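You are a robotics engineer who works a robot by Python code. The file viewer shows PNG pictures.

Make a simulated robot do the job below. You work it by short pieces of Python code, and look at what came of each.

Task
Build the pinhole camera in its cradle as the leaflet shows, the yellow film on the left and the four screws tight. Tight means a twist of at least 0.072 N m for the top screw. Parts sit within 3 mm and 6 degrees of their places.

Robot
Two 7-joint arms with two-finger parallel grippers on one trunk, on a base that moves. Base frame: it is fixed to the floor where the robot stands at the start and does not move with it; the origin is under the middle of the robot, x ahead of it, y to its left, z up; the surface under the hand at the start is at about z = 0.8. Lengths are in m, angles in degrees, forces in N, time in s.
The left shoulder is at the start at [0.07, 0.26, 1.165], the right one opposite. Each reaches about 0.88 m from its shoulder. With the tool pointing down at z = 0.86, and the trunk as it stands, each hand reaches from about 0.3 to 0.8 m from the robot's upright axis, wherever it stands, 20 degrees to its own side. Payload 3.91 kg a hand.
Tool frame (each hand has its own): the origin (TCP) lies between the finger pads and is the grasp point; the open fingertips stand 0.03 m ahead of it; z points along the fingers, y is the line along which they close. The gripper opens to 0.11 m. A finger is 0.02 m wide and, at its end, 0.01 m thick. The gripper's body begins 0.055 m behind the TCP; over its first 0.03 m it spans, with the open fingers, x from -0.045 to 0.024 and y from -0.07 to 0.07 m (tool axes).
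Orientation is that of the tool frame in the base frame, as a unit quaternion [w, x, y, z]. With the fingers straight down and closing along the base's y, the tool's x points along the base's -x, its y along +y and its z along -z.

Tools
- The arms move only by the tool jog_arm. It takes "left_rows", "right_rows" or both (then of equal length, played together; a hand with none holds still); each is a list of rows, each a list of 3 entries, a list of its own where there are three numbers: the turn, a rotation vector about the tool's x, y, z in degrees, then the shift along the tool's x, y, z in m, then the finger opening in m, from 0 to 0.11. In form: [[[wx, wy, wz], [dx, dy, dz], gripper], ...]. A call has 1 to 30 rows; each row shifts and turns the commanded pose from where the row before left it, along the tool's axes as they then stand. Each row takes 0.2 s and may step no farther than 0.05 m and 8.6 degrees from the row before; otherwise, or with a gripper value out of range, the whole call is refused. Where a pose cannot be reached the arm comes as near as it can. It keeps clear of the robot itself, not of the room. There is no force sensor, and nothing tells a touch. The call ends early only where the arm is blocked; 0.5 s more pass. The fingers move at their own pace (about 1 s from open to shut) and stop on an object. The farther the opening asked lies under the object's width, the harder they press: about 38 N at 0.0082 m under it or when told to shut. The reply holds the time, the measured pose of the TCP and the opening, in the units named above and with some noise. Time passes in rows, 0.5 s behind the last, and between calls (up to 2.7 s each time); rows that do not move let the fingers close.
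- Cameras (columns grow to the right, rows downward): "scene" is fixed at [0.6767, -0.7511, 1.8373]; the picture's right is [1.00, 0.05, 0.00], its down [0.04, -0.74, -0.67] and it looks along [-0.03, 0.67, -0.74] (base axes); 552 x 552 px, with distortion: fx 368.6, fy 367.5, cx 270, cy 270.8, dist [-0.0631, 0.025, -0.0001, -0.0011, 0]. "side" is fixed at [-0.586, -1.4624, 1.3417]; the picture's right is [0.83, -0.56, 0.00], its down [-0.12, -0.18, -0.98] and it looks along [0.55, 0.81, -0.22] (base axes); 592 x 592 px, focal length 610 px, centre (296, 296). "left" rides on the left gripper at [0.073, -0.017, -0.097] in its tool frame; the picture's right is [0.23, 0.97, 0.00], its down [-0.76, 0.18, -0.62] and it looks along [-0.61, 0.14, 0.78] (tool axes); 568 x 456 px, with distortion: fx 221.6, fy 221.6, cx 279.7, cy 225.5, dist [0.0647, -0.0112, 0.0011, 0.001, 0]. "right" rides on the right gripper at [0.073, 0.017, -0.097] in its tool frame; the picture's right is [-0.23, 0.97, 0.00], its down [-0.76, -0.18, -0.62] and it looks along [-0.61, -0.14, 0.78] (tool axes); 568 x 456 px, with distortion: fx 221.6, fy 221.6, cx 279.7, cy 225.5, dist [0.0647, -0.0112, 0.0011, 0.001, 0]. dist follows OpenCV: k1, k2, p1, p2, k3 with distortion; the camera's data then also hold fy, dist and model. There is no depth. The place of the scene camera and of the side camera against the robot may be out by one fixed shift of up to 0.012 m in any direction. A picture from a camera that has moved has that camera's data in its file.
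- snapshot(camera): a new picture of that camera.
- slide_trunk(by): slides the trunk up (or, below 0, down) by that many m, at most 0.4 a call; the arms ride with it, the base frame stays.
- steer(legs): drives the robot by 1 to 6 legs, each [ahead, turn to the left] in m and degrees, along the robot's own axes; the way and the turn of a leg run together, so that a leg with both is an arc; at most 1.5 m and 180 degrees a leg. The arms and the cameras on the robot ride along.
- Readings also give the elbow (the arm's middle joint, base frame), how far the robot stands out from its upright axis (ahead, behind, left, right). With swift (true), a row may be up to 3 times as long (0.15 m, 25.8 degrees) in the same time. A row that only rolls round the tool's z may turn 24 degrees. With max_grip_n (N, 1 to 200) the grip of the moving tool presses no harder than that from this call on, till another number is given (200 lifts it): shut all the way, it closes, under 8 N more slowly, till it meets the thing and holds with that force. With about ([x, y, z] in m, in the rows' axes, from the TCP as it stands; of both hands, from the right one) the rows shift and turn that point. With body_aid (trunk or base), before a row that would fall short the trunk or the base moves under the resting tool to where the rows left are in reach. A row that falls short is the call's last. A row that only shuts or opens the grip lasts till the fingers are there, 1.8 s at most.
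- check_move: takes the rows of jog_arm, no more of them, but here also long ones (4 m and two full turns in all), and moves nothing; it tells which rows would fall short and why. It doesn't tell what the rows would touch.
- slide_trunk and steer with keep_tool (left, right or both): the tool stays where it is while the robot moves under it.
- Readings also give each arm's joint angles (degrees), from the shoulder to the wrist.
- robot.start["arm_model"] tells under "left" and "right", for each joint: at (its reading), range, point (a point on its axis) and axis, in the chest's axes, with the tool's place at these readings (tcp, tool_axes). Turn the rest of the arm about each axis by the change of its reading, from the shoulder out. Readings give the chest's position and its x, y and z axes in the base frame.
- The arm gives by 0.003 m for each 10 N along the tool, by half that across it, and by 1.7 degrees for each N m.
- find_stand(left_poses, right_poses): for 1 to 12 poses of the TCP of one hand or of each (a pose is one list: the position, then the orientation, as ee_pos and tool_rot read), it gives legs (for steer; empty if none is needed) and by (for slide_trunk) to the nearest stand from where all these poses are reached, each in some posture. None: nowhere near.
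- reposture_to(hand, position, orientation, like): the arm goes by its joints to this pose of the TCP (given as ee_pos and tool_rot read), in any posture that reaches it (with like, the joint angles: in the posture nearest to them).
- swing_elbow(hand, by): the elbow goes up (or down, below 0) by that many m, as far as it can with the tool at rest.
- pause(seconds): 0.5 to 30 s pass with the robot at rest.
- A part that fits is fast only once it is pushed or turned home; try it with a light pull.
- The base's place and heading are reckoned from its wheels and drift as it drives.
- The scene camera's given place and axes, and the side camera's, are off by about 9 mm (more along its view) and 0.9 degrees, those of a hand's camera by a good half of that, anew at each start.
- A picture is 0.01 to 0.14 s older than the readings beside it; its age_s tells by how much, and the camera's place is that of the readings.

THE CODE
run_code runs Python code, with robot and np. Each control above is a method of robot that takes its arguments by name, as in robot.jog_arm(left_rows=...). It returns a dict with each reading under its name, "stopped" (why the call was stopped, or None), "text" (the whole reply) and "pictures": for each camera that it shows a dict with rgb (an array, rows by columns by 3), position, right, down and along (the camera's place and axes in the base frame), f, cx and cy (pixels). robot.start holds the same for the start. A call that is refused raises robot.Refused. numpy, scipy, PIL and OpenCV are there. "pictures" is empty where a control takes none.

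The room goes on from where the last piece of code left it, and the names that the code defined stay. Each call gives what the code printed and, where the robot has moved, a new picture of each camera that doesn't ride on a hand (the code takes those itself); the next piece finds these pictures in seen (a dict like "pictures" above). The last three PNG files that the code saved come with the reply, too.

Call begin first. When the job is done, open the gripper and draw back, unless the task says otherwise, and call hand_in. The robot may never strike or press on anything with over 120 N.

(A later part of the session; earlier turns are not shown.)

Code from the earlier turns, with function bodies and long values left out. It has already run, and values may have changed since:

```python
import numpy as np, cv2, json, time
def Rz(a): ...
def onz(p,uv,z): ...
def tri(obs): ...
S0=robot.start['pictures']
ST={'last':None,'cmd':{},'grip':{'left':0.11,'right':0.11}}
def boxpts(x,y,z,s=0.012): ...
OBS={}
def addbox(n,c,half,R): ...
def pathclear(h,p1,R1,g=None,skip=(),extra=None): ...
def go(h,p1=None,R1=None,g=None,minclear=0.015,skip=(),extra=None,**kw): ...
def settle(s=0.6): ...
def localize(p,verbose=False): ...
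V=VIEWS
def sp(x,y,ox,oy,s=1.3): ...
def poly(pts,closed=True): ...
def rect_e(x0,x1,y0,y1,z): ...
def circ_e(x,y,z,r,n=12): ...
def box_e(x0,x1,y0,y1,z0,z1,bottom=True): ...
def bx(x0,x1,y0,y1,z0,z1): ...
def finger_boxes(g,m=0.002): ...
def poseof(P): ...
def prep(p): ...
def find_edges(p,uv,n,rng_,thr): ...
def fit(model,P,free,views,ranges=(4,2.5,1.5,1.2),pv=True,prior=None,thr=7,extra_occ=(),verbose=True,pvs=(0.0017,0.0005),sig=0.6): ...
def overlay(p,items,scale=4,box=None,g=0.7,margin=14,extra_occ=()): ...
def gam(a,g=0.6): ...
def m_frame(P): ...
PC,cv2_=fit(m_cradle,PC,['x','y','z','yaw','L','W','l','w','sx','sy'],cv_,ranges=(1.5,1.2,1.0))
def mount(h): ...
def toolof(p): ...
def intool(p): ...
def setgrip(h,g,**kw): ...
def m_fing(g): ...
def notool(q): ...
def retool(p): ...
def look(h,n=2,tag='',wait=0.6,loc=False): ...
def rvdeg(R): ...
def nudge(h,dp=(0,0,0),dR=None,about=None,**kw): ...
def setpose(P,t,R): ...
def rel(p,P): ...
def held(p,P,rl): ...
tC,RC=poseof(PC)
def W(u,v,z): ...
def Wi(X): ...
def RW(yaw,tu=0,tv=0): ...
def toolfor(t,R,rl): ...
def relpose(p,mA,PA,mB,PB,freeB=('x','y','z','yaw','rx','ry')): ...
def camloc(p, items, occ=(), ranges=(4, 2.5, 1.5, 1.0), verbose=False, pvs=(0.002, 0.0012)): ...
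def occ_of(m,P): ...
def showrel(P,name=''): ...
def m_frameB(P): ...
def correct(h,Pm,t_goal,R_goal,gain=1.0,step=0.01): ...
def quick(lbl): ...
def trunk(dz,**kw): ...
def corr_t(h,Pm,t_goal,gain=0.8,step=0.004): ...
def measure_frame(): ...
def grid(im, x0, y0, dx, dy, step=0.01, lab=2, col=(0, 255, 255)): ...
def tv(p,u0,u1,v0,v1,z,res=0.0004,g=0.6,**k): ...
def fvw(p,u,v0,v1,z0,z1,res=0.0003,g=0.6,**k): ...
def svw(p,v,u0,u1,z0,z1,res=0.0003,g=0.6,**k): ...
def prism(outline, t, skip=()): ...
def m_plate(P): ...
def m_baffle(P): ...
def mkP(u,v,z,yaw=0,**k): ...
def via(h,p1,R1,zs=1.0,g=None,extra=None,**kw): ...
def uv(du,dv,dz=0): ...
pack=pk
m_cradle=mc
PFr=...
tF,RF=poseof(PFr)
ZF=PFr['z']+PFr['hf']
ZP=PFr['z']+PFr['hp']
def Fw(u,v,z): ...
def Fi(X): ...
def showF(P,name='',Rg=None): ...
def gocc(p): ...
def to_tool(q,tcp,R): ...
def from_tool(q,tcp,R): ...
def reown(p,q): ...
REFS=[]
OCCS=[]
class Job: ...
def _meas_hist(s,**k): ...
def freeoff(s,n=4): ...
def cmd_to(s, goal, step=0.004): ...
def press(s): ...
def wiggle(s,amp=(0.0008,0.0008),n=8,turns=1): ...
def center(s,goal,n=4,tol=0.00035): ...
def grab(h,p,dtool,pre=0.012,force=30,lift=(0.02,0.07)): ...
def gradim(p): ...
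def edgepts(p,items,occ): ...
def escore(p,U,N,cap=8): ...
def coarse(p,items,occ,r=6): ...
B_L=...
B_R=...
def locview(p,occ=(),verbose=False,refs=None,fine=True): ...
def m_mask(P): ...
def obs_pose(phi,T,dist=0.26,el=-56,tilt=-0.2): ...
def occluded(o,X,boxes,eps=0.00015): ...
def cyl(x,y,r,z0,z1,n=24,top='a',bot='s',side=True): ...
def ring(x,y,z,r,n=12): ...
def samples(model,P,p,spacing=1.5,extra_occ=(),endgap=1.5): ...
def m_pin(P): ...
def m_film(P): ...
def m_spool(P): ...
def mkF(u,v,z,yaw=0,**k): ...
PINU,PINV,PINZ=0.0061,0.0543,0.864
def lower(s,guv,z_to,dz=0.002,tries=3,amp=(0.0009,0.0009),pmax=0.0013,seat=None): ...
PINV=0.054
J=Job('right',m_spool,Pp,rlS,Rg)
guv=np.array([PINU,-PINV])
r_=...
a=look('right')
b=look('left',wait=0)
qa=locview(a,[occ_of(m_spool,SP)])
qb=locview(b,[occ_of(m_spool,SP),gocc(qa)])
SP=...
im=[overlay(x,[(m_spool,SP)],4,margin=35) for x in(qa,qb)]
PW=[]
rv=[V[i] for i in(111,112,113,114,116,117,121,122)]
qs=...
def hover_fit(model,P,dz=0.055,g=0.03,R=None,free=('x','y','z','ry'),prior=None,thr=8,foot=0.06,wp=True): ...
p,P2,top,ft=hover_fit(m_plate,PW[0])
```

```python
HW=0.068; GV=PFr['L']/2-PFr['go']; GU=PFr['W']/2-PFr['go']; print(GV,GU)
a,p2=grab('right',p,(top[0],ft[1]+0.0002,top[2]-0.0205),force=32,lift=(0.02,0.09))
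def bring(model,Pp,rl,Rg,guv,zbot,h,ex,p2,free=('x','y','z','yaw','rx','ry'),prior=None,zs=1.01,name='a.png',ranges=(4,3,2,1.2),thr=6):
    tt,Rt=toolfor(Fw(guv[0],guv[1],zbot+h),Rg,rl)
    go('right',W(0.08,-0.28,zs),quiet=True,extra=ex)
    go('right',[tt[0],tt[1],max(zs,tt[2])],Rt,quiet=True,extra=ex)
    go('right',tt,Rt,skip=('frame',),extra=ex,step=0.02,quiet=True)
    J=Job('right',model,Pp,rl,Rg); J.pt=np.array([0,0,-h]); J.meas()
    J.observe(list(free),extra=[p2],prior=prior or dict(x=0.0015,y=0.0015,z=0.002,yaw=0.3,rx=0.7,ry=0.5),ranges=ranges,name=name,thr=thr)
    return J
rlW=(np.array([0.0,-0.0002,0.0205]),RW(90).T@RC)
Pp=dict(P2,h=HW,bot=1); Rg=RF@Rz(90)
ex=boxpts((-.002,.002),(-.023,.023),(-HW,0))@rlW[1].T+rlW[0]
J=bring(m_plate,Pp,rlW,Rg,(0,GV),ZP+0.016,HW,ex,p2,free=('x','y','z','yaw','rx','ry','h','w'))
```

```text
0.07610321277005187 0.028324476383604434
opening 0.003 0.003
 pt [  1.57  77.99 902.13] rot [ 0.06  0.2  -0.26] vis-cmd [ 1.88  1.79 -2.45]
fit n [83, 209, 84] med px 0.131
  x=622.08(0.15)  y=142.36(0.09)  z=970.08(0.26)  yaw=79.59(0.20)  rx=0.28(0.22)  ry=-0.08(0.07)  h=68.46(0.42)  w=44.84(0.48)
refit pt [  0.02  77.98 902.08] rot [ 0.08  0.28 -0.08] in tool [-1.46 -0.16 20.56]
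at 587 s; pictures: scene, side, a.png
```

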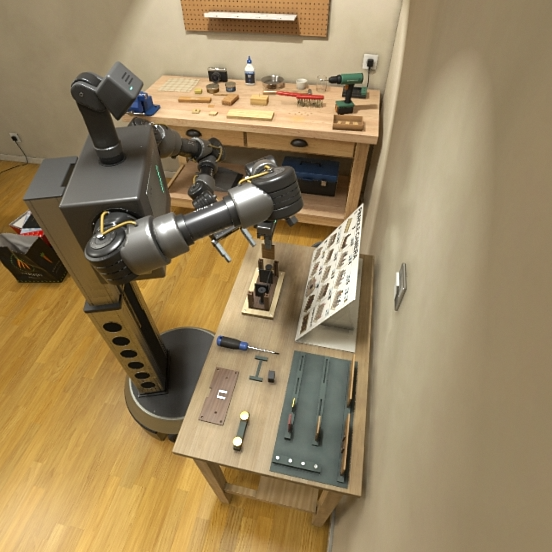

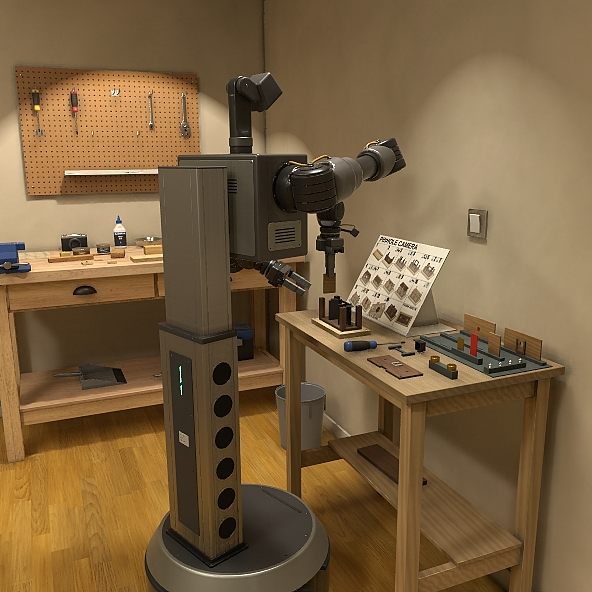

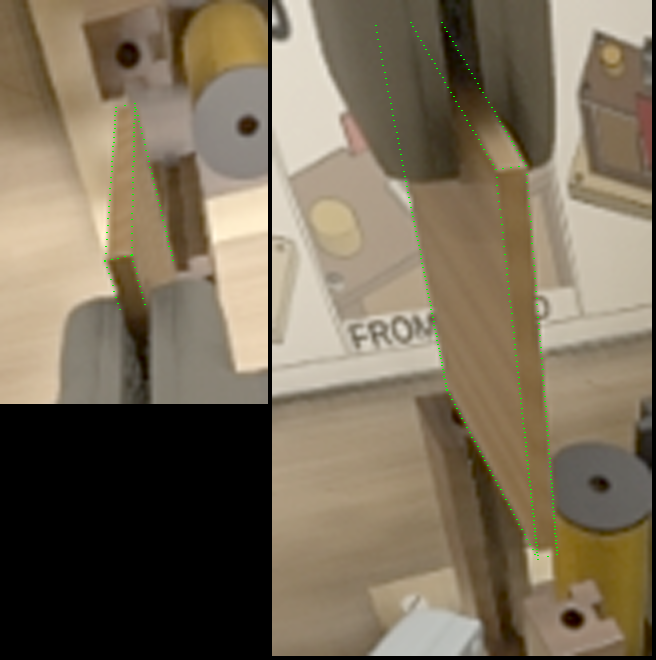

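```python
pos,R=obs_pose(20,W(0.0,0.07,0.895),0.26,el=-60); print(Wi(pos))
go('left',W(-0.12,0.17,0.95),obs_pose(40,W(0,0,0),el=-60)[1],quiet=True)
go('left',pos,R)
print(pathclear('right',ST['cmd']['right'][0]-[0,0,0.08],ST['cmd']['right'][1],skip=('frame',)))
qold=J.qb; J.meas()
J.observe(['x','y','z','yaw','rx','ry','h','w'],extra=[p2],prior=dict(x=0.0015,y=0.001,z=0.002,yaw=0.3,rx=0.7,ry=0.5),ranges=(3,2,1.2),thr=6)
```

```text
[-0.0569  0.2064  0.9548]
left t 589.3 pos [0.589  0.2784 0.9575] err mm [ 1.  -1.3  2.7] rot err [-0.12  0.01  0.3 ] open 0.0998 J [80.0, 56.2, -115.8, 114.2, -12.3, 18.9, -125.6] stop None
(0.038797775528555706, 'other')
 pt [  0.35  78.19 901.83] rot [ 0.07  0.28 -0.09] vis-cmd [ 2.22  2.01 -2.7 ]
fit n [85, 212, 86] med px 0.174
  x=622.56(0.09)  y=142.46(0.10)  z=969.88(0.12)  yaw=79.50(0.21)  rx=0.33(0.14)  ry=-0.04(0.09)  h=68.58(0.20)  w=45.78(0.12)
refit pt [  0.41  78.11 901.88] rot [ 0.04  0.33 -0.17] in tool [-1.34 -0.13 20.51]
at 590 s; pictures: scene, side, a.png
```

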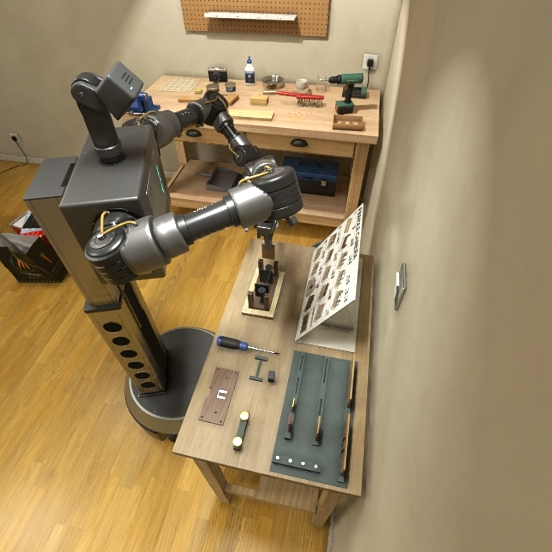

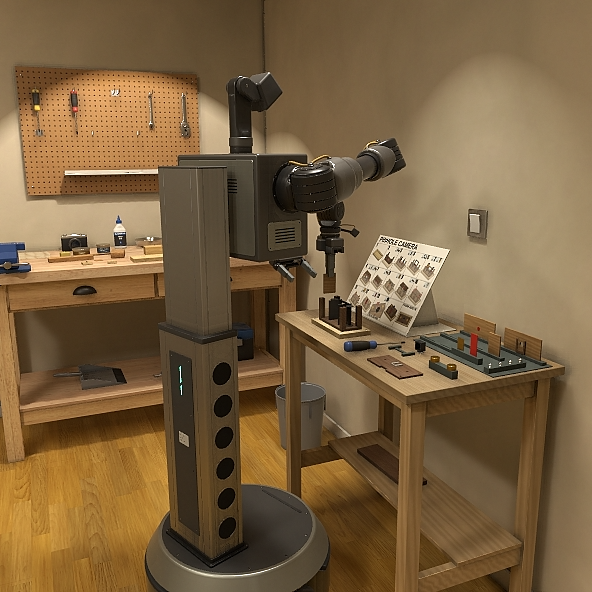

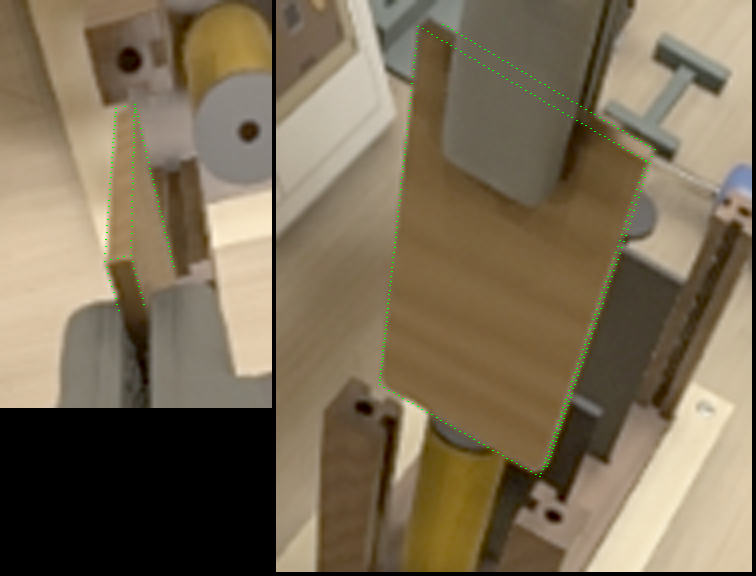

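```python
HW=0.0686; J.pt=np.array([0,0,-J.P['h']]); J.hist=[]; J.meas()
def slide_in(J,guv,zent,zstop,dzf=0.007,tries=3):
    guv=np.array(guv)
    center(J,np.r_[guv,zent+0.003],6)
    r=lower(J,guv,zent-0.005,dz=0.002,tries=tries)
    print(r)
    if r=='reached':
        r=lower(J,guv,zstop,dz=dzf,tries=1,pmax=0.002); print(r)
    return r
r_=slide_in(J,(0,GV),ZP,0.8285)
J.observe(scale=4)
```

```text
pt [  0.17  78.11 901.44] rot [ 0.04  0.3  -0.17] vis-cmd [ 1.94  2.01 -2.55]
 pt [  0.35  75.41 891.13] rot [ 0.16  0.29 -0.2 ] vis-cmd [ 2.27  1.14 -3.  ]
 pt [ -0.7   76.4  892.01] rot [ 0.15  0.27 -0.19] vis-cmd [ 1.53  1.44 -2.57]
 pt [ -0.74  76.41 892.05] rot [ 0.16  0.28 -0.2 ] vis-cmd [ 1.17  1.57 -2.32]
 pt [ -0.44  75.65 890.82] rot [ 0.16  0.28 -0.2 ] vis-cmd [ 1.21  0.93 -3.4 ]
 pt [  0.61  76.13 890.59] rot [ 0.16  0.28 -0.2 ] vis-cmd [ 1.92  1.35 -3.76]
 pt [  0.71  76.43 891.37] rot [ 0.13  0.29 -0.19] vis-cmd [ 2.16  1.65 -3.38]
  z cmd 889.4 pt [  0.68  76.65 888.93] rot [ 0.11  0.28 -0.19] press -0.43
  z cmd 886.9 pt [  0.76  75.97 887.25] rot [ 0.12  0.31 -0.19] press 0.32
  z cmd 884.9 pt [  0.47  76.26 884.35] rot [ 0.06  0.29 -0.12] press -0.58
  z cmd 883.1 pt [  0.48  76.38 882.95] rot [ 0.07  0.31 -0.1 ] press -0.13
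reached
  z cmd 876.0 pt [  0.42  76.48 875.53] rot [-0.09  0.32  0.02] press -0.42
  z cmd 868.5 pt [ -0.24  76.48 867.83] rot [ 0.05  0.26 -0.  ] press -0.71
  z cmd 860.8 pt [ -0.44  76.51 859.85] rot [-0.12  0.3   0.02] press -0.98
  z cmd 852.8 pt [  0.02  76.49 851.5 ] rot [-0.16  0.24  0.02] press -1.35
  z cmd 844.5 pt [ -0.62  76.47 843.63] rot [-0.16  0.3   0.02] press -0.87
  z cmd 836.6 pt [ -0.55  76.38 835.09] rot [-0.27  0.28  0.06] press -1.54
  z cmd 828.1 pt [ -0.43  76.36 827.27] rot [-0.26  0.33  0.05] press -0.83
reached
at 609 s; pictures: scene, side, a.png
```

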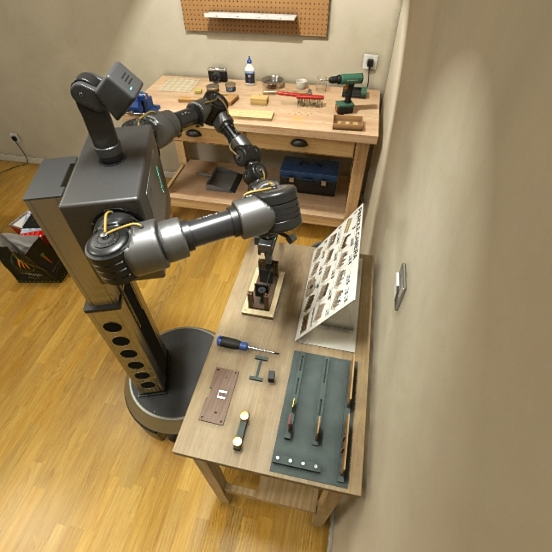

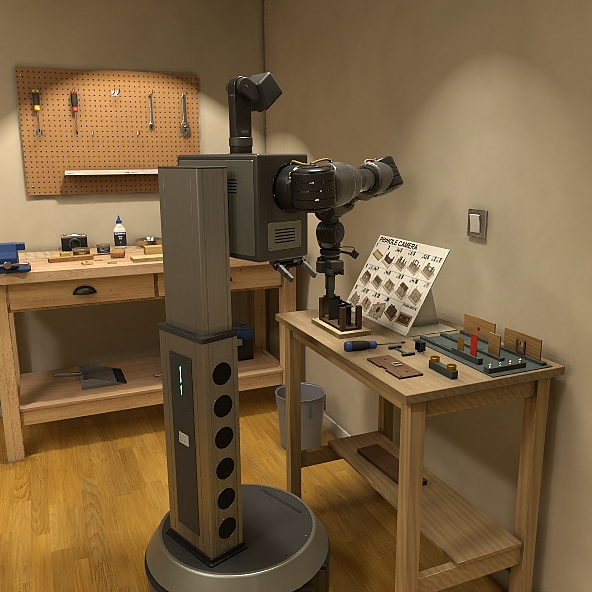

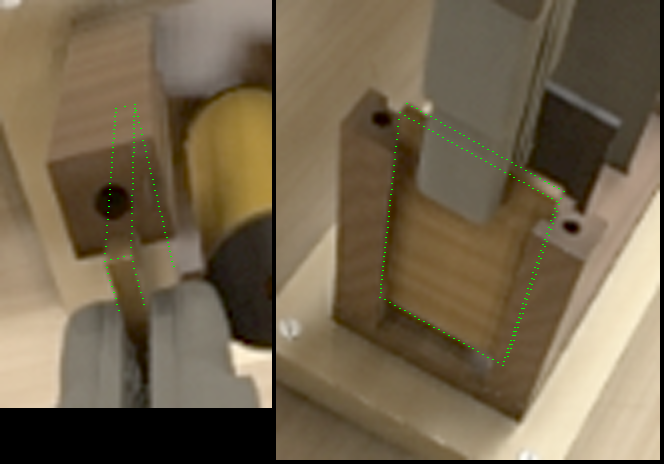

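```python
def release_check(model,P,g=0.012,lift=0.045,free=('x','y','z'),scale=4,add=True,prior=None,Rg=None):
    setgrip('right',g); settle(0.5)
    nudge('right',(0,0,0.015),step=0.005); nudge('right',(0,0,lift-0.015),step=0.02)
    a=look('right'); b=look('left',wait=0)
    qa=locview(a,[occ_of(model,P)]); qb=locview(b,[occ_of(model,P),gocc(qa)])
    P,_=fit(model,P,list(free),[qa,qb],pv=False,extra_occ=[gocc(qa),occ_of(m_frame,PFr)]+[occ_of(*o) for o in OCCS],ranges=(3,2,1.5,1),prior=prior); showF(P,Rg=Rg)
    if add: OCCS.append((model,P))
    return P,[overlay(x,[(model,P)],scale,margin=30) for x in(qa,qb)]
WL,im=release_check(m_plate,mkF(0,GV,ZF+HW,90,t=0.004,w=0.0458,h=HW,bot=1),Rg=Rg)
p,P2,top,ft=hover_fit(m_plate,PW[1])
pack(im+[overlay(p,[(m_plate,P2)],3,box=(200,40,400,260))],'a.png')
```

```text
fit n [49, 45] med px 0.148
  x=620.95(0.44)  y=141.04(0.12)  z=888.33(0.16)
 F u,v,z mm [ -0.54  76.38 888.33] rot [0. 0. 0.]
fit n [114] med px 0.149
  x=772.71(0.25)  y=-415.39(0.62)  z=868.35(1.30)  ry=-0.31(0.27)
top in tool [ 0.9746  1.723  50.9932] foot [  0.8885   1.1825 110.9907]
at 620 s; pictures: scene, side, a.png
```

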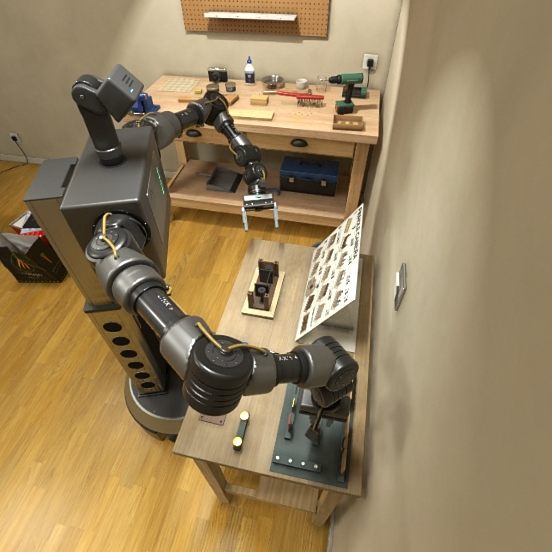

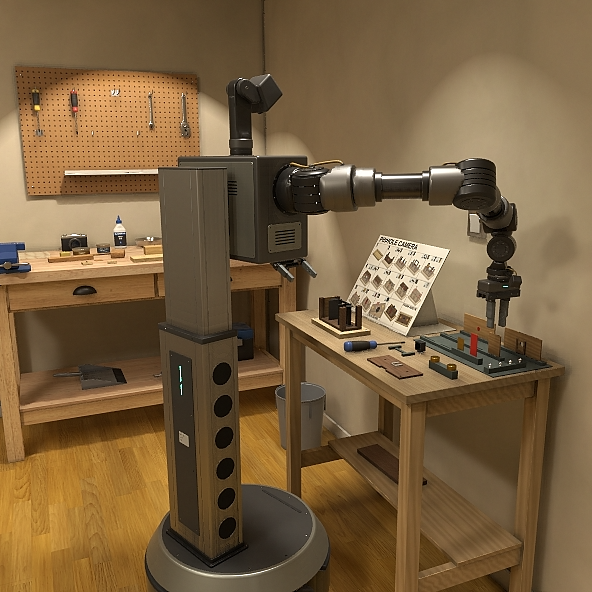

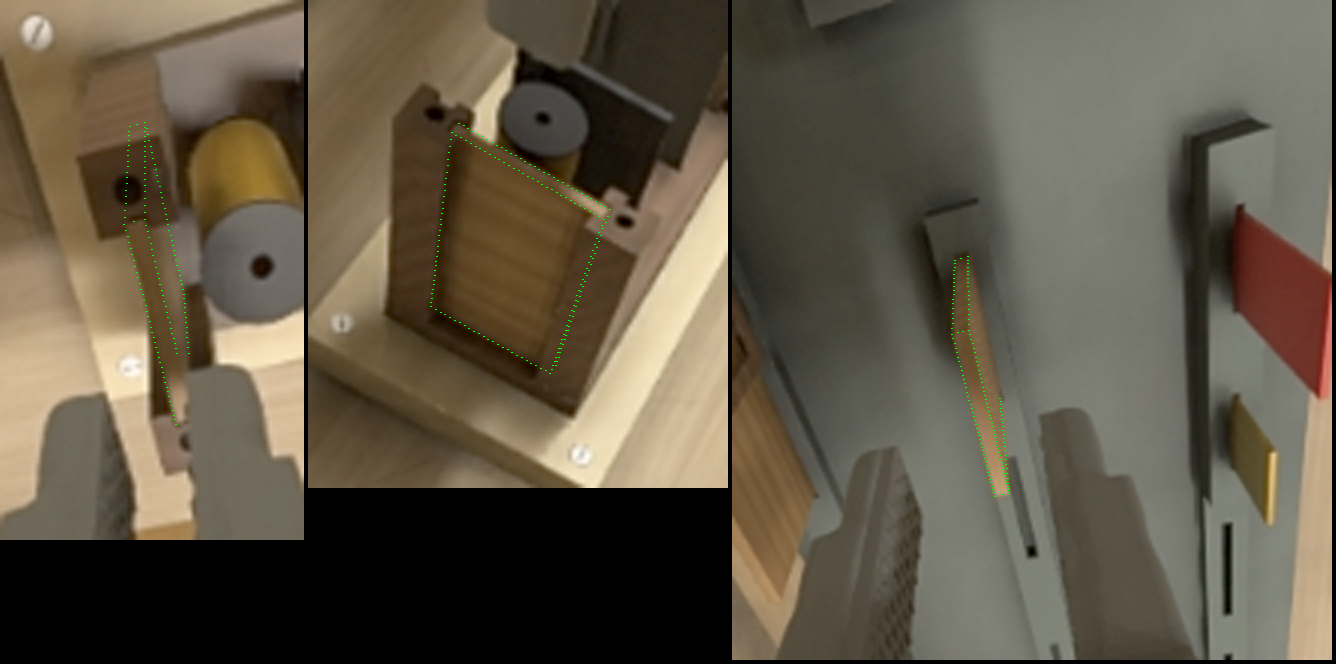

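```python
a,p2=grab('right',p,(top[0],ft[1]+0.0002,top[2]-0.0205),force=32,lift=(0.02,0.09))
pos,R=obs_pose(20,W(0.0,-0.06,0.905),0.26,el=-62); print(Wi(pos)); go('left',pos,R)
Pp=dict(P2,h=HW,bot=1,w=0.0458); rlW=(np.array([-0.001,-0.0002,0.0205]),RW(90).T@RC)
J=bring(m_plate,Pp,rlW,Rg,(0,-GV),ZP+0.016,HW,ex,p2)
```

```text
opening 0.003 0.003
[-0.0576  0.0783  0.9596]
left t 628.3 pos [0.5663 0.1532 0.961 ] err mm [ 1.6 -0.5  1.4] rot err [ 0.31 -0.32 -0.14] open 0.0998 J [75.2, 42.7, -114.0, 122.6, -7.1, -1.4, -120.5] stop None
 pt [  1.14 -77.23 898.56] rot [ 0.5   0.26 -0.17] vis-cmd [ 1.54 -1.92 -6.03]
fit n [78, 201, 89] med px 0.249
  x=596.33(0.09)  y=-11.45(0.09)  z=967.52(0.11)  yaw=79.57(0.19)  rx=0.30(0.14)  ry=-0.58(0.09)
refit pt [  2.22 -77.36 898.93] rot [ 0.58  0.3  -0.11] in tool [ 0.13  0.01 20.13]
at 634 s; pictures: scene, side, a.png
```

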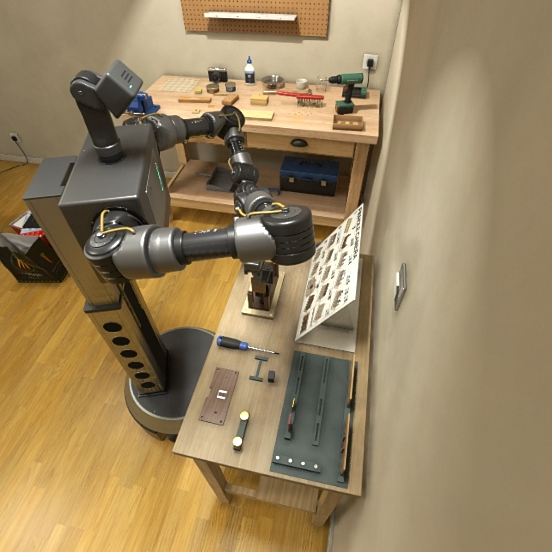

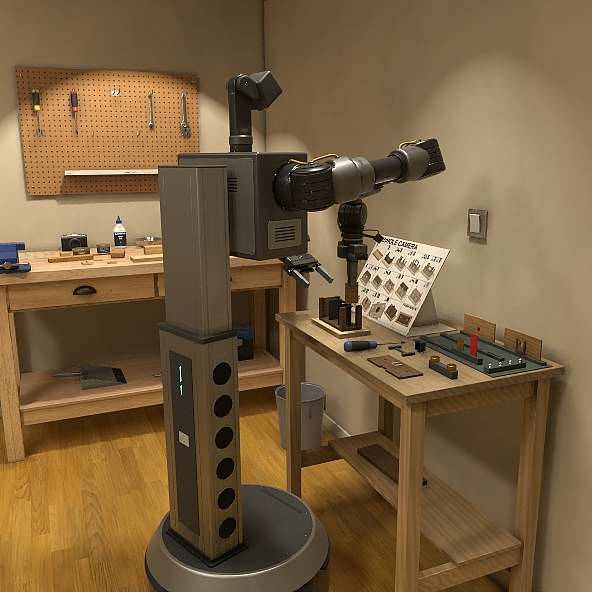

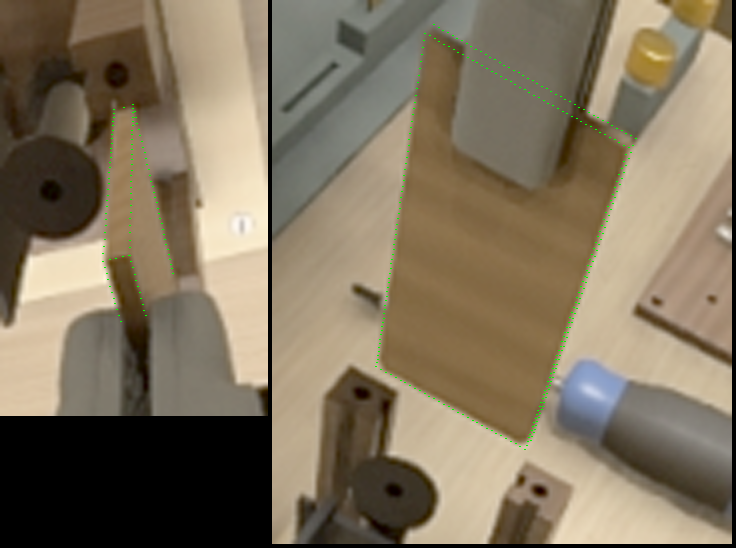

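```python
r_=slide_in(J,(0,-GV),ZP,0.8295)
assert r_=='reached'
WR,im=release_check(m_plate,mkF(0,-GV,ZF+HW,90,t=0.004,w=0.0458,h=HW,bot=1),Rg=Rg)
PK=[]
for v,ids in((-0.290,(109,110,113,115,124,123,111)),(-0.471,(111,112,116,123,124))):
    rv=[V[i] for i in ids]
    P=mkP(0.326,v,0.870,t=0.004,w=0.141,h=0.058)
    P,_=fit(m_plate,P,['x','y','z'],rv,ranges=(5,4,3),verbose=False,pvs=(0.002,0.001),thr=10)
    P,qs=fit(m_plate,P,['x','y','z','ry','w'],rv,ranges=(3,2,1.5,1),pvs=(0.002,0.001),thr=10); showrel(P); PK.append(P)
    im.append(overlay([x for x in qs if x['id']==(124 if v>-0.3 else 123)][0],[(m_plate,P)],3,margin=20))
pack(im,'a.png')
```

```text
pt [ -0.22 -76.72 892.62] rot [ 0.04  0.16 -0.09] vis-cmd [ 1.56 -2.6  -4.99]
 pt [ -0.37 -75.58 891.56] rot [ 0.05  0.16 -0.1 ] vis-cmd [ 1.2  -2.09 -5.02]
 pt [ -0.34 -75.52 891.61] rot [ 0.05  0.15 -0.11] vis-cmd [ 1.01 -1.75 -4.97]
 pt [ -0.04 -76.26 891.28] rot [ 0.04  0.17 -0.1 ] vis-cmd [ 1.26 -2.3  -5.3 ]
  z cmd 889.3 pt [  1.   -75.96 889.07] rot [ 0.05  0.16 -0.13] press -0.20
  z cmd 887.1 pt [  0.52 -76.06 888.02] rot [-0.07  0.17 -0.07] press 0.95
  z cmd 885.5 pt [  0.59 -75.99 885.35] rot [ 0.09  0.15 -0.11] press -0.17
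  z cmd 883.4 pt [  0.6  -76.45 883.61] rot [ 0.1   0.16 -0.15] press 0.25
reached
  z cmd 876.6 pt [  0.77 -76.17 876.52] rot [ 0.    0.17 -0.17] press -0.09
  z cmd 869.5 pt [  0.8  -76.06 869.97] rot [-0.17  0.15 -0.2 ] press 0.45
  z cmd 862.5 pt [  0.57 -75.74 862.49] rot [-0.17  0.12 -0.14] press -0.03
  z cmd 855.5 pt [ -0.38 -75.81 856.12] rot [-0.04  0.09 -0.13] press 0.63
  z cmd 848.6 pt [ -0.32 -75.96 849.07] rot [-0.08  0.09 -0.09] press 0.45
  z cmd 841.6 pt [  0.52 -76.02 842.38] rot [-0.1   0.05 -0.16] press 0.76
  z cmd 834.9 pt [  0.07 -76.   834.22] rot [-0.02  0.09 -0.15] press -0.67
  z cmd 829.0 pt [  0.41 -76.09 828.41] rot [-0.14  0.02 -0.15] press -0.59
reached
fit n [45, 42] med px 0.094
  x=595.02(0.67)  y=-9.29(0.15)  z=888.06(0.15)
 F u,v,z mm [  0.9  -76.16 888.06] rot [0. 0. 0.]
fit n [310, 206, 291, 223, 273, 250, 122] med px 0.104
  x=877.39(0.68)  y=-276.17(0.53)  z=867.37(0.95)  ry=-0.28(0.21)  w=140.38(0.62)
 u,v,z mm [ 326.33 -289.47  867.37] rot [-0.   -0.28 -0.  ]
fit n [133, 146, 165, 254, 195] med px 0.109
  x=846.23(0.71)  y=-454.99(0.62)  z=867.96(1.31)  ry=0.09(0.30)  w=141.00(0.90)
 u,v,z mm [ 327.32 -470.98  867.96] rot [-0.    0.09 -0.  ]
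at 656 s; pictures: scene, side, a.png
```

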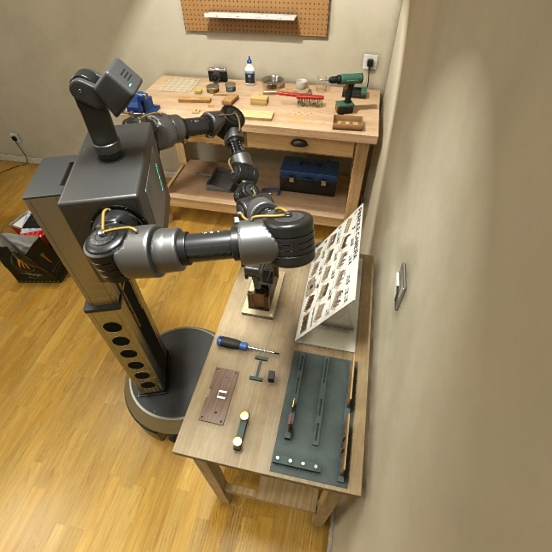

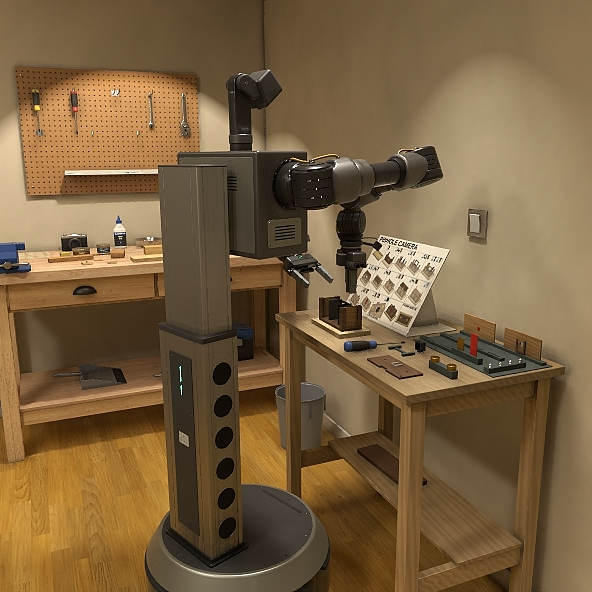

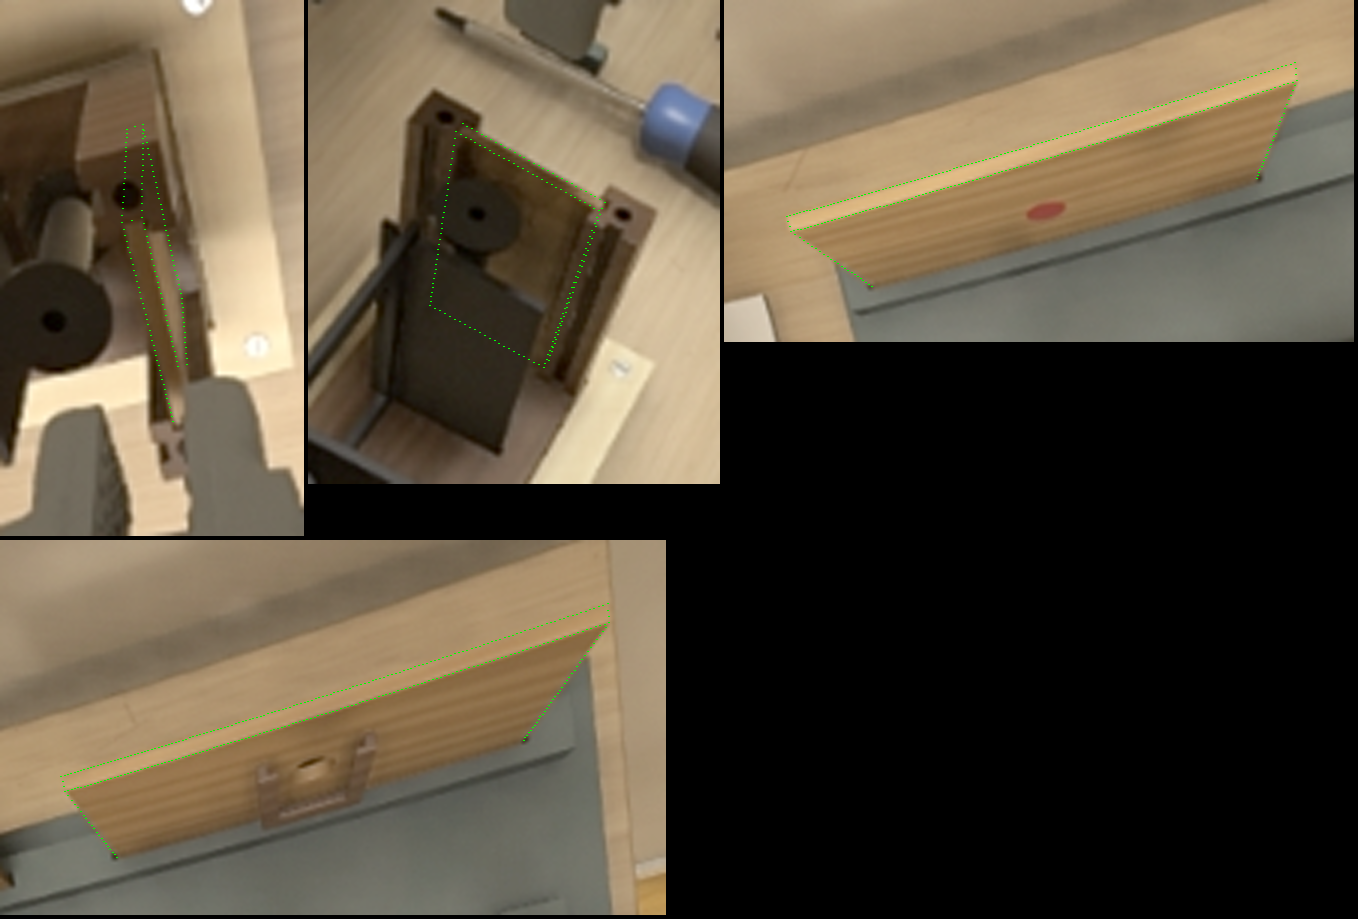

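```python
OCCS[-1]=(m_plate,mkF(0,-GV,ZF+HW,90,t=0.004,w=0.0458,h=HW,bot=1))
ST1=[OCCS[-1],OCCS[-2],(m_baffle,B_L),(m_baffle,B_R)]
def locview(p,occ=(),verbose=False,refs=None,fine=True,r=7):
    refs=REFS if refs is None else refs
    ocA=list(occ)+[occ_of(m,P) for m,P in OCCS]; ids=[id(P) for m,P in ST1]
    oc=list(occ)+[occ_of(m,P) for m,P in OCCS if id(P) not in ids]
    gradim(p); both=refs+[(m_cradle,PC)]+ST1
    sh=coarse(p,both,oc,r); q=dict(p); q['position']=p['position']-sh; retool(q)
    q=camloc(q,both,oc,verbose=verbose,ranges=(2.5,1.8,1.3),pvs=(0.002,0.002))
    if fine: q=camloc(q,refs,ocA+[occ_of(m_cradle,PC)],verbose=verbose,ranges=(1.4,1.0),pvs=(0.001,0.0007))
    U,N,X=edgepts(q,refs,ocA); q['score']=escore(q,U,N,20); q['npts']=len(U)
    return q
def scene_ov(q,extra=(),scale=3,box=None,g=0.6):
    items=[(m_frame,PFr)]+list(extra)
    return overlay(q,items,scale,box=box,g=g,extra_occ=[occ_of(*o) for o in OCCS])
a=V[-2]; print(a['h']); qa=locview(a); im=[scene_ov(qa)]
pos,R=obs_pose(55,W(0.01,0,0.9),0.265,el=-60)
go('right',W(0.0,-0.15,1.0),quiet=True)
go('left',pos,R)
for P in PK: P.update(w=0.1414,z=0.8695,ry=0)
p,P2,top,ft=hover_fit(m_plate,PK[0])
pack(im+[overlay(p,[(m_plate,P2)],3,box=(180,0,400,280))],'a.png')
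```

```text
right
Traceback (most recent call last):
  File "code83", line 20, in <module>
    go('left',pos,R)
    ~~^^^^^^^^^^^^^^
RuntimeError: left hand would fall short: row 5 (row 5: joint 4 at its end (1 is at the shoulder); short by 0.003 m and 2.0 degrees; the last pose is in reach with the trunk moved by 0.05 m; with body_aid the robot looks for a place from which the rows are in reach)
at 656 s; pictures: scene, side
```

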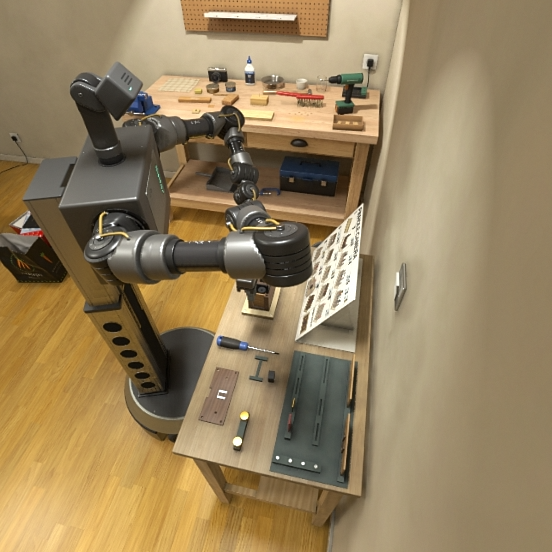

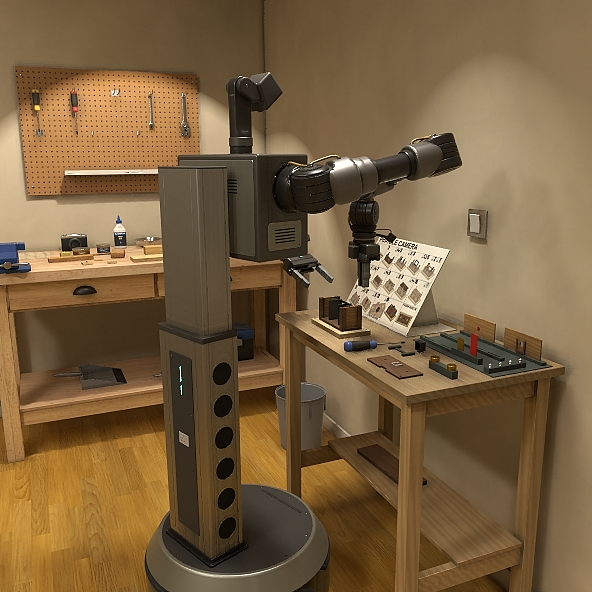

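```python
pos,R=obs_pose(48,W(0.015,0,0.895),0.26,el=-60)
go('left',pos,R)
for P in PK: P.update(w=0.1414,z=0.8695,ry=0)
p,P2,top,ft=hover_fit(m_plate,PK[0])
pack(im+[overlay(p,[(m_plate,P2)],3,box=(180,0,400,280))],'a.png')
```

```text
left t 657.8 pos [0.5301 0.1765 0.9534] err mm [ 3.8  0.2 -1.4] rot err [ 0.37 -0.27  0.15] open 0.0998 J [57.3, 49.1, -110.7, 139.1, 11.0, -38.1, -130.3] stop None
fit n [261] med px 0.118
  x=875.31(0.15)  y=-276.15(0.13)  z=868.40(1.41)  ry=-0.40(0.33)
top in tool [ 2.2827  2.2886 50.3075] foot [  2.5505   1.853  110.3053]
at 664 s; pictures: scene, side, a.png
```

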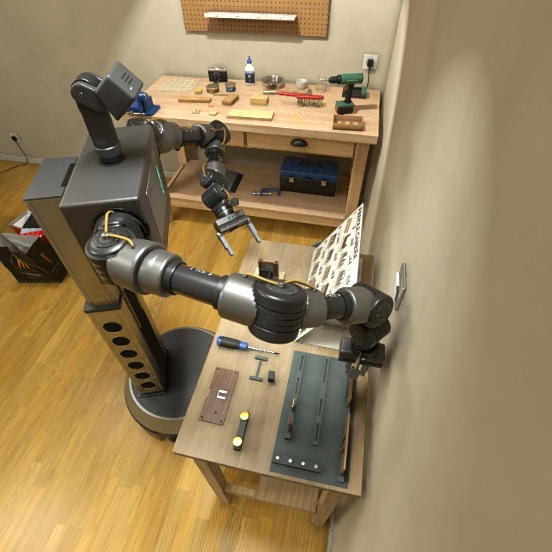

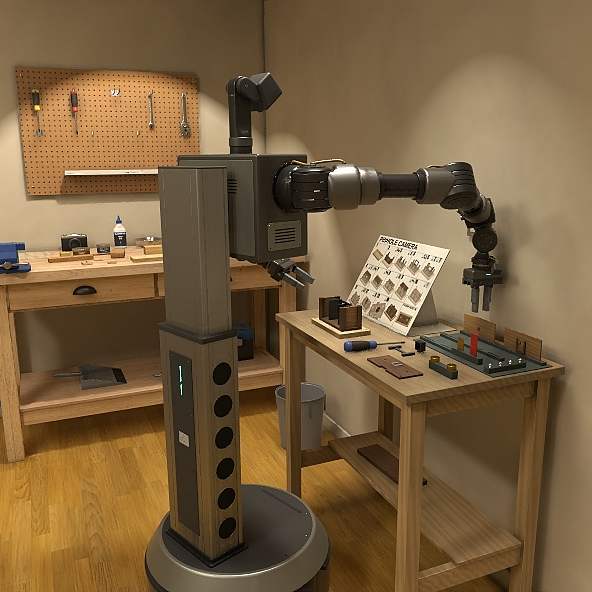

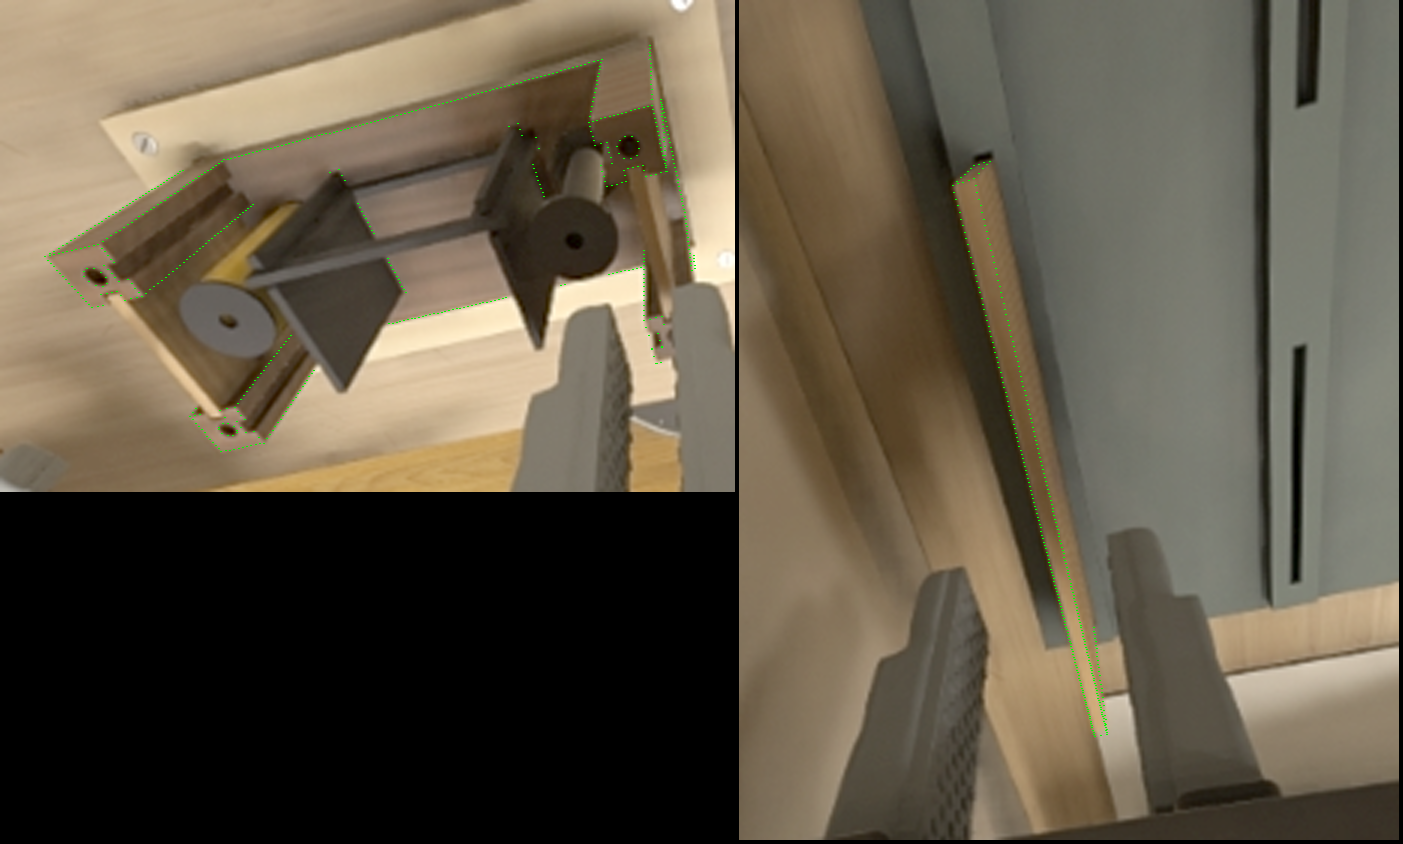

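```python
X,e=tri([(S0['scene'],(403,285)),(S0['side'],(477,223))]); print('switch',Wi(X),e)
print('table back',Wi(onz(S0['scene'],(361,495),0.8)),Wi(onz(S0['scene'],(374,256),0.8)))
print('wall foot',Wi(onz(S0['scene'],(330,545),0.0)))
print(pathclear('right',ST['cmd']['right'][0]-[0,0,0.03],ST['cmd']['right'][1],skip=('rack',)))
print(Wi(OBS['wall'][0]))
```

```text
switch [ 0.4065 -0.1655  1.1443] [2.43, 1.88]
table back [ 0.393  -0.5662  0.8   ] [0.3864 0.2819 0.8   ]
wall foot [ 0.4218 -0.6029  0.    ]
(0.028163696492387286, 'wall')
[ 0.4837 -0.133   1.2   ]
at 664 s; pictures: none, as the robot has not moved
```

```python
addbox('wall',W(0.47,-0.13,1.2),[0.05,1.5,1.2],RC); addbox('switch',W(0.415,-0.1655,1.144),[0.015,0.05,0.05],RC)
a,p2=grab('right',p,(top[0],ft[1]+0.0002,top[2]-0.0205),force=38,lift=(0.02,0.03))
nudge('right',uv(-0.03,-0.02,0.05),step=0.03)
Rg=RF; rlK=(np.array([0.0,-0.0002,0.0205]),RW(90).T@RC)
Pp=dict(P2,h=HW,bot=1)
ex=boxpts((-.002,.002),(-.071,.071),(-HW,0))@rlK[1].T+rlK[0]
p2=look('right')
J=bring(m_plate,Pp,rlK,Rg,(GU,0),ZP+0.016,HW,ex,p2,free=('x','y','z','yaw','rx','ry','w'))
```

```text
opening 0.0027 0.0027
 pt [ 29.37   1.38 900.77] rot [0.  0.5 0.1] vis-cmd [ 1.82  1.37 -3.82]
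fit n [192, 288, 190] med px 0.157
  x=637.26(0.06)  y=61.31(0.06)  z=968.04(0.09)  yaw=-10.16(0.07)  rx=0.01(0.08)  ry=0.36(0.05)  w=140.80(0.10)
refit pt [ 29.37   0.88 899.44] rot [0.01 0.36 0.16] in tool [ 0.5  -0.05 21.83]
at 678 s; pictures: scene, side, a.png
```

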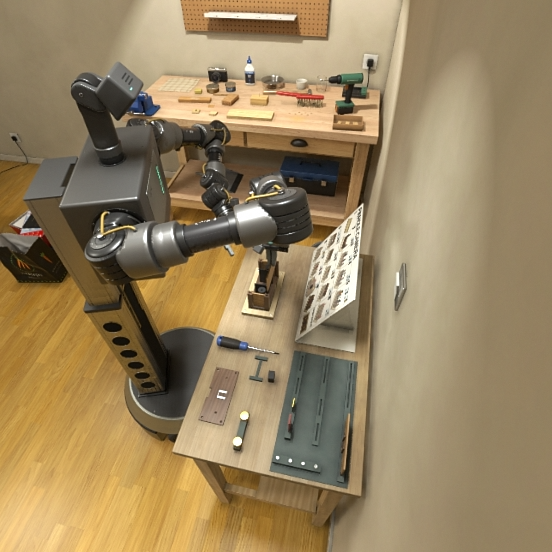

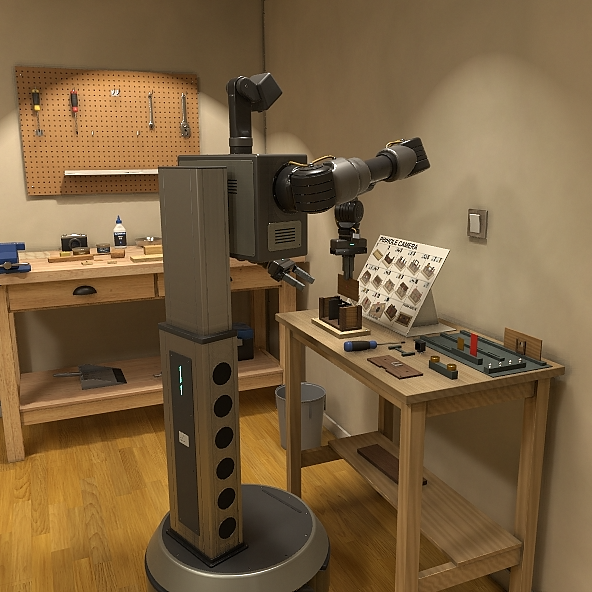

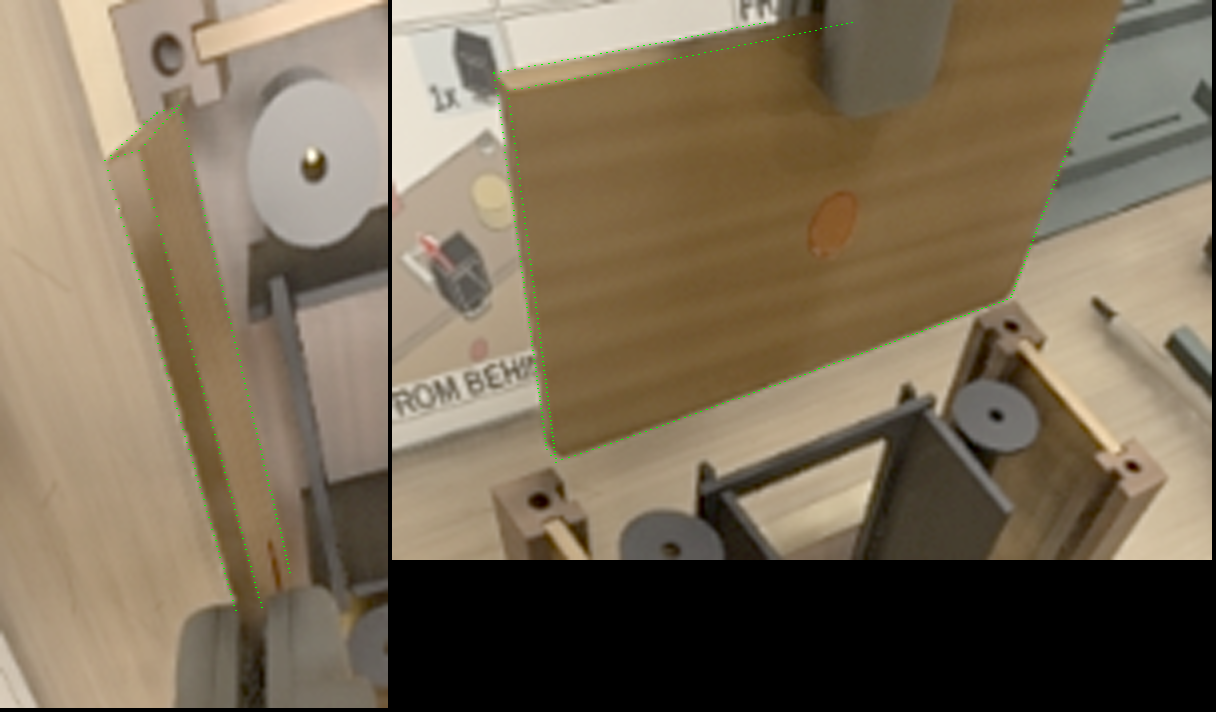

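```python
r_=slide_in(J,(GU,0),ZP,0.8308)
J.observe(scale=3)
```

```text
pt [ 28.05  -0.55 892.14] rot [ 0.   -0.09 -0.36] vis-cmd [ 1.4   0.82 -3.26]
 pt [ 28.64  -0.09 891.8 ] rot [ 0.05 -0.13  0.19] vis-cmd [ 1.52  0.66 -3.04]
 pt [ 28.64  -0.02 891.72] rot [ 0.03 -0.14  0.21] vis-cmd [ 1.82  0.67 -2.9 ]
  z cmd 889.7 pt [ 27.84  -0.06 889.26] rot [ 0.01 -0.04  0.17] press -0.47
  z cmd 887.3 pt [ 28.88   0.36 886.9 ] rot [ 0.07 -0.04  0.17] press -0.36
  z cmd 884.9 pt [ 28.37   0.39 884.1 ] rot [ 0.03 -0.05  0.16] press -0.80
reached
  z cmd 877.1 pt [ 28.56  -0.57 876.08] rot [ 0.02 -0.1   0.17] press -1.02
  z cmd 869.1 pt [ 28.31  -0.39 867.84] rot [ 0.01 -0.04  0.14] press -1.24
  z cmd 860.8 pt [ 28.18  -0.41 860.35] rot [ 0.   -0.08  0.07] press -0.50
  z cmd 853.3 pt [ 28.27  -0.04 852.87] rot [ 0.   -0.03  0.15] press -0.48
  z cmd 845.9 pt [ 28.22   0.19 845.2 ] rot [ 0.01 -0.08  0.13] press -0.67
  z cmd 838.2 pt [ 28.03  -0.46 836.47] rot [-0.   -0.04  0.01] press -1.73
  z cmd 830.3 pt [ 28.04  -0.51 828.62] rot [-0.03  0.17  0.09] press -1.69
reached
at 693 s; pictures: scene, side, a.png
```

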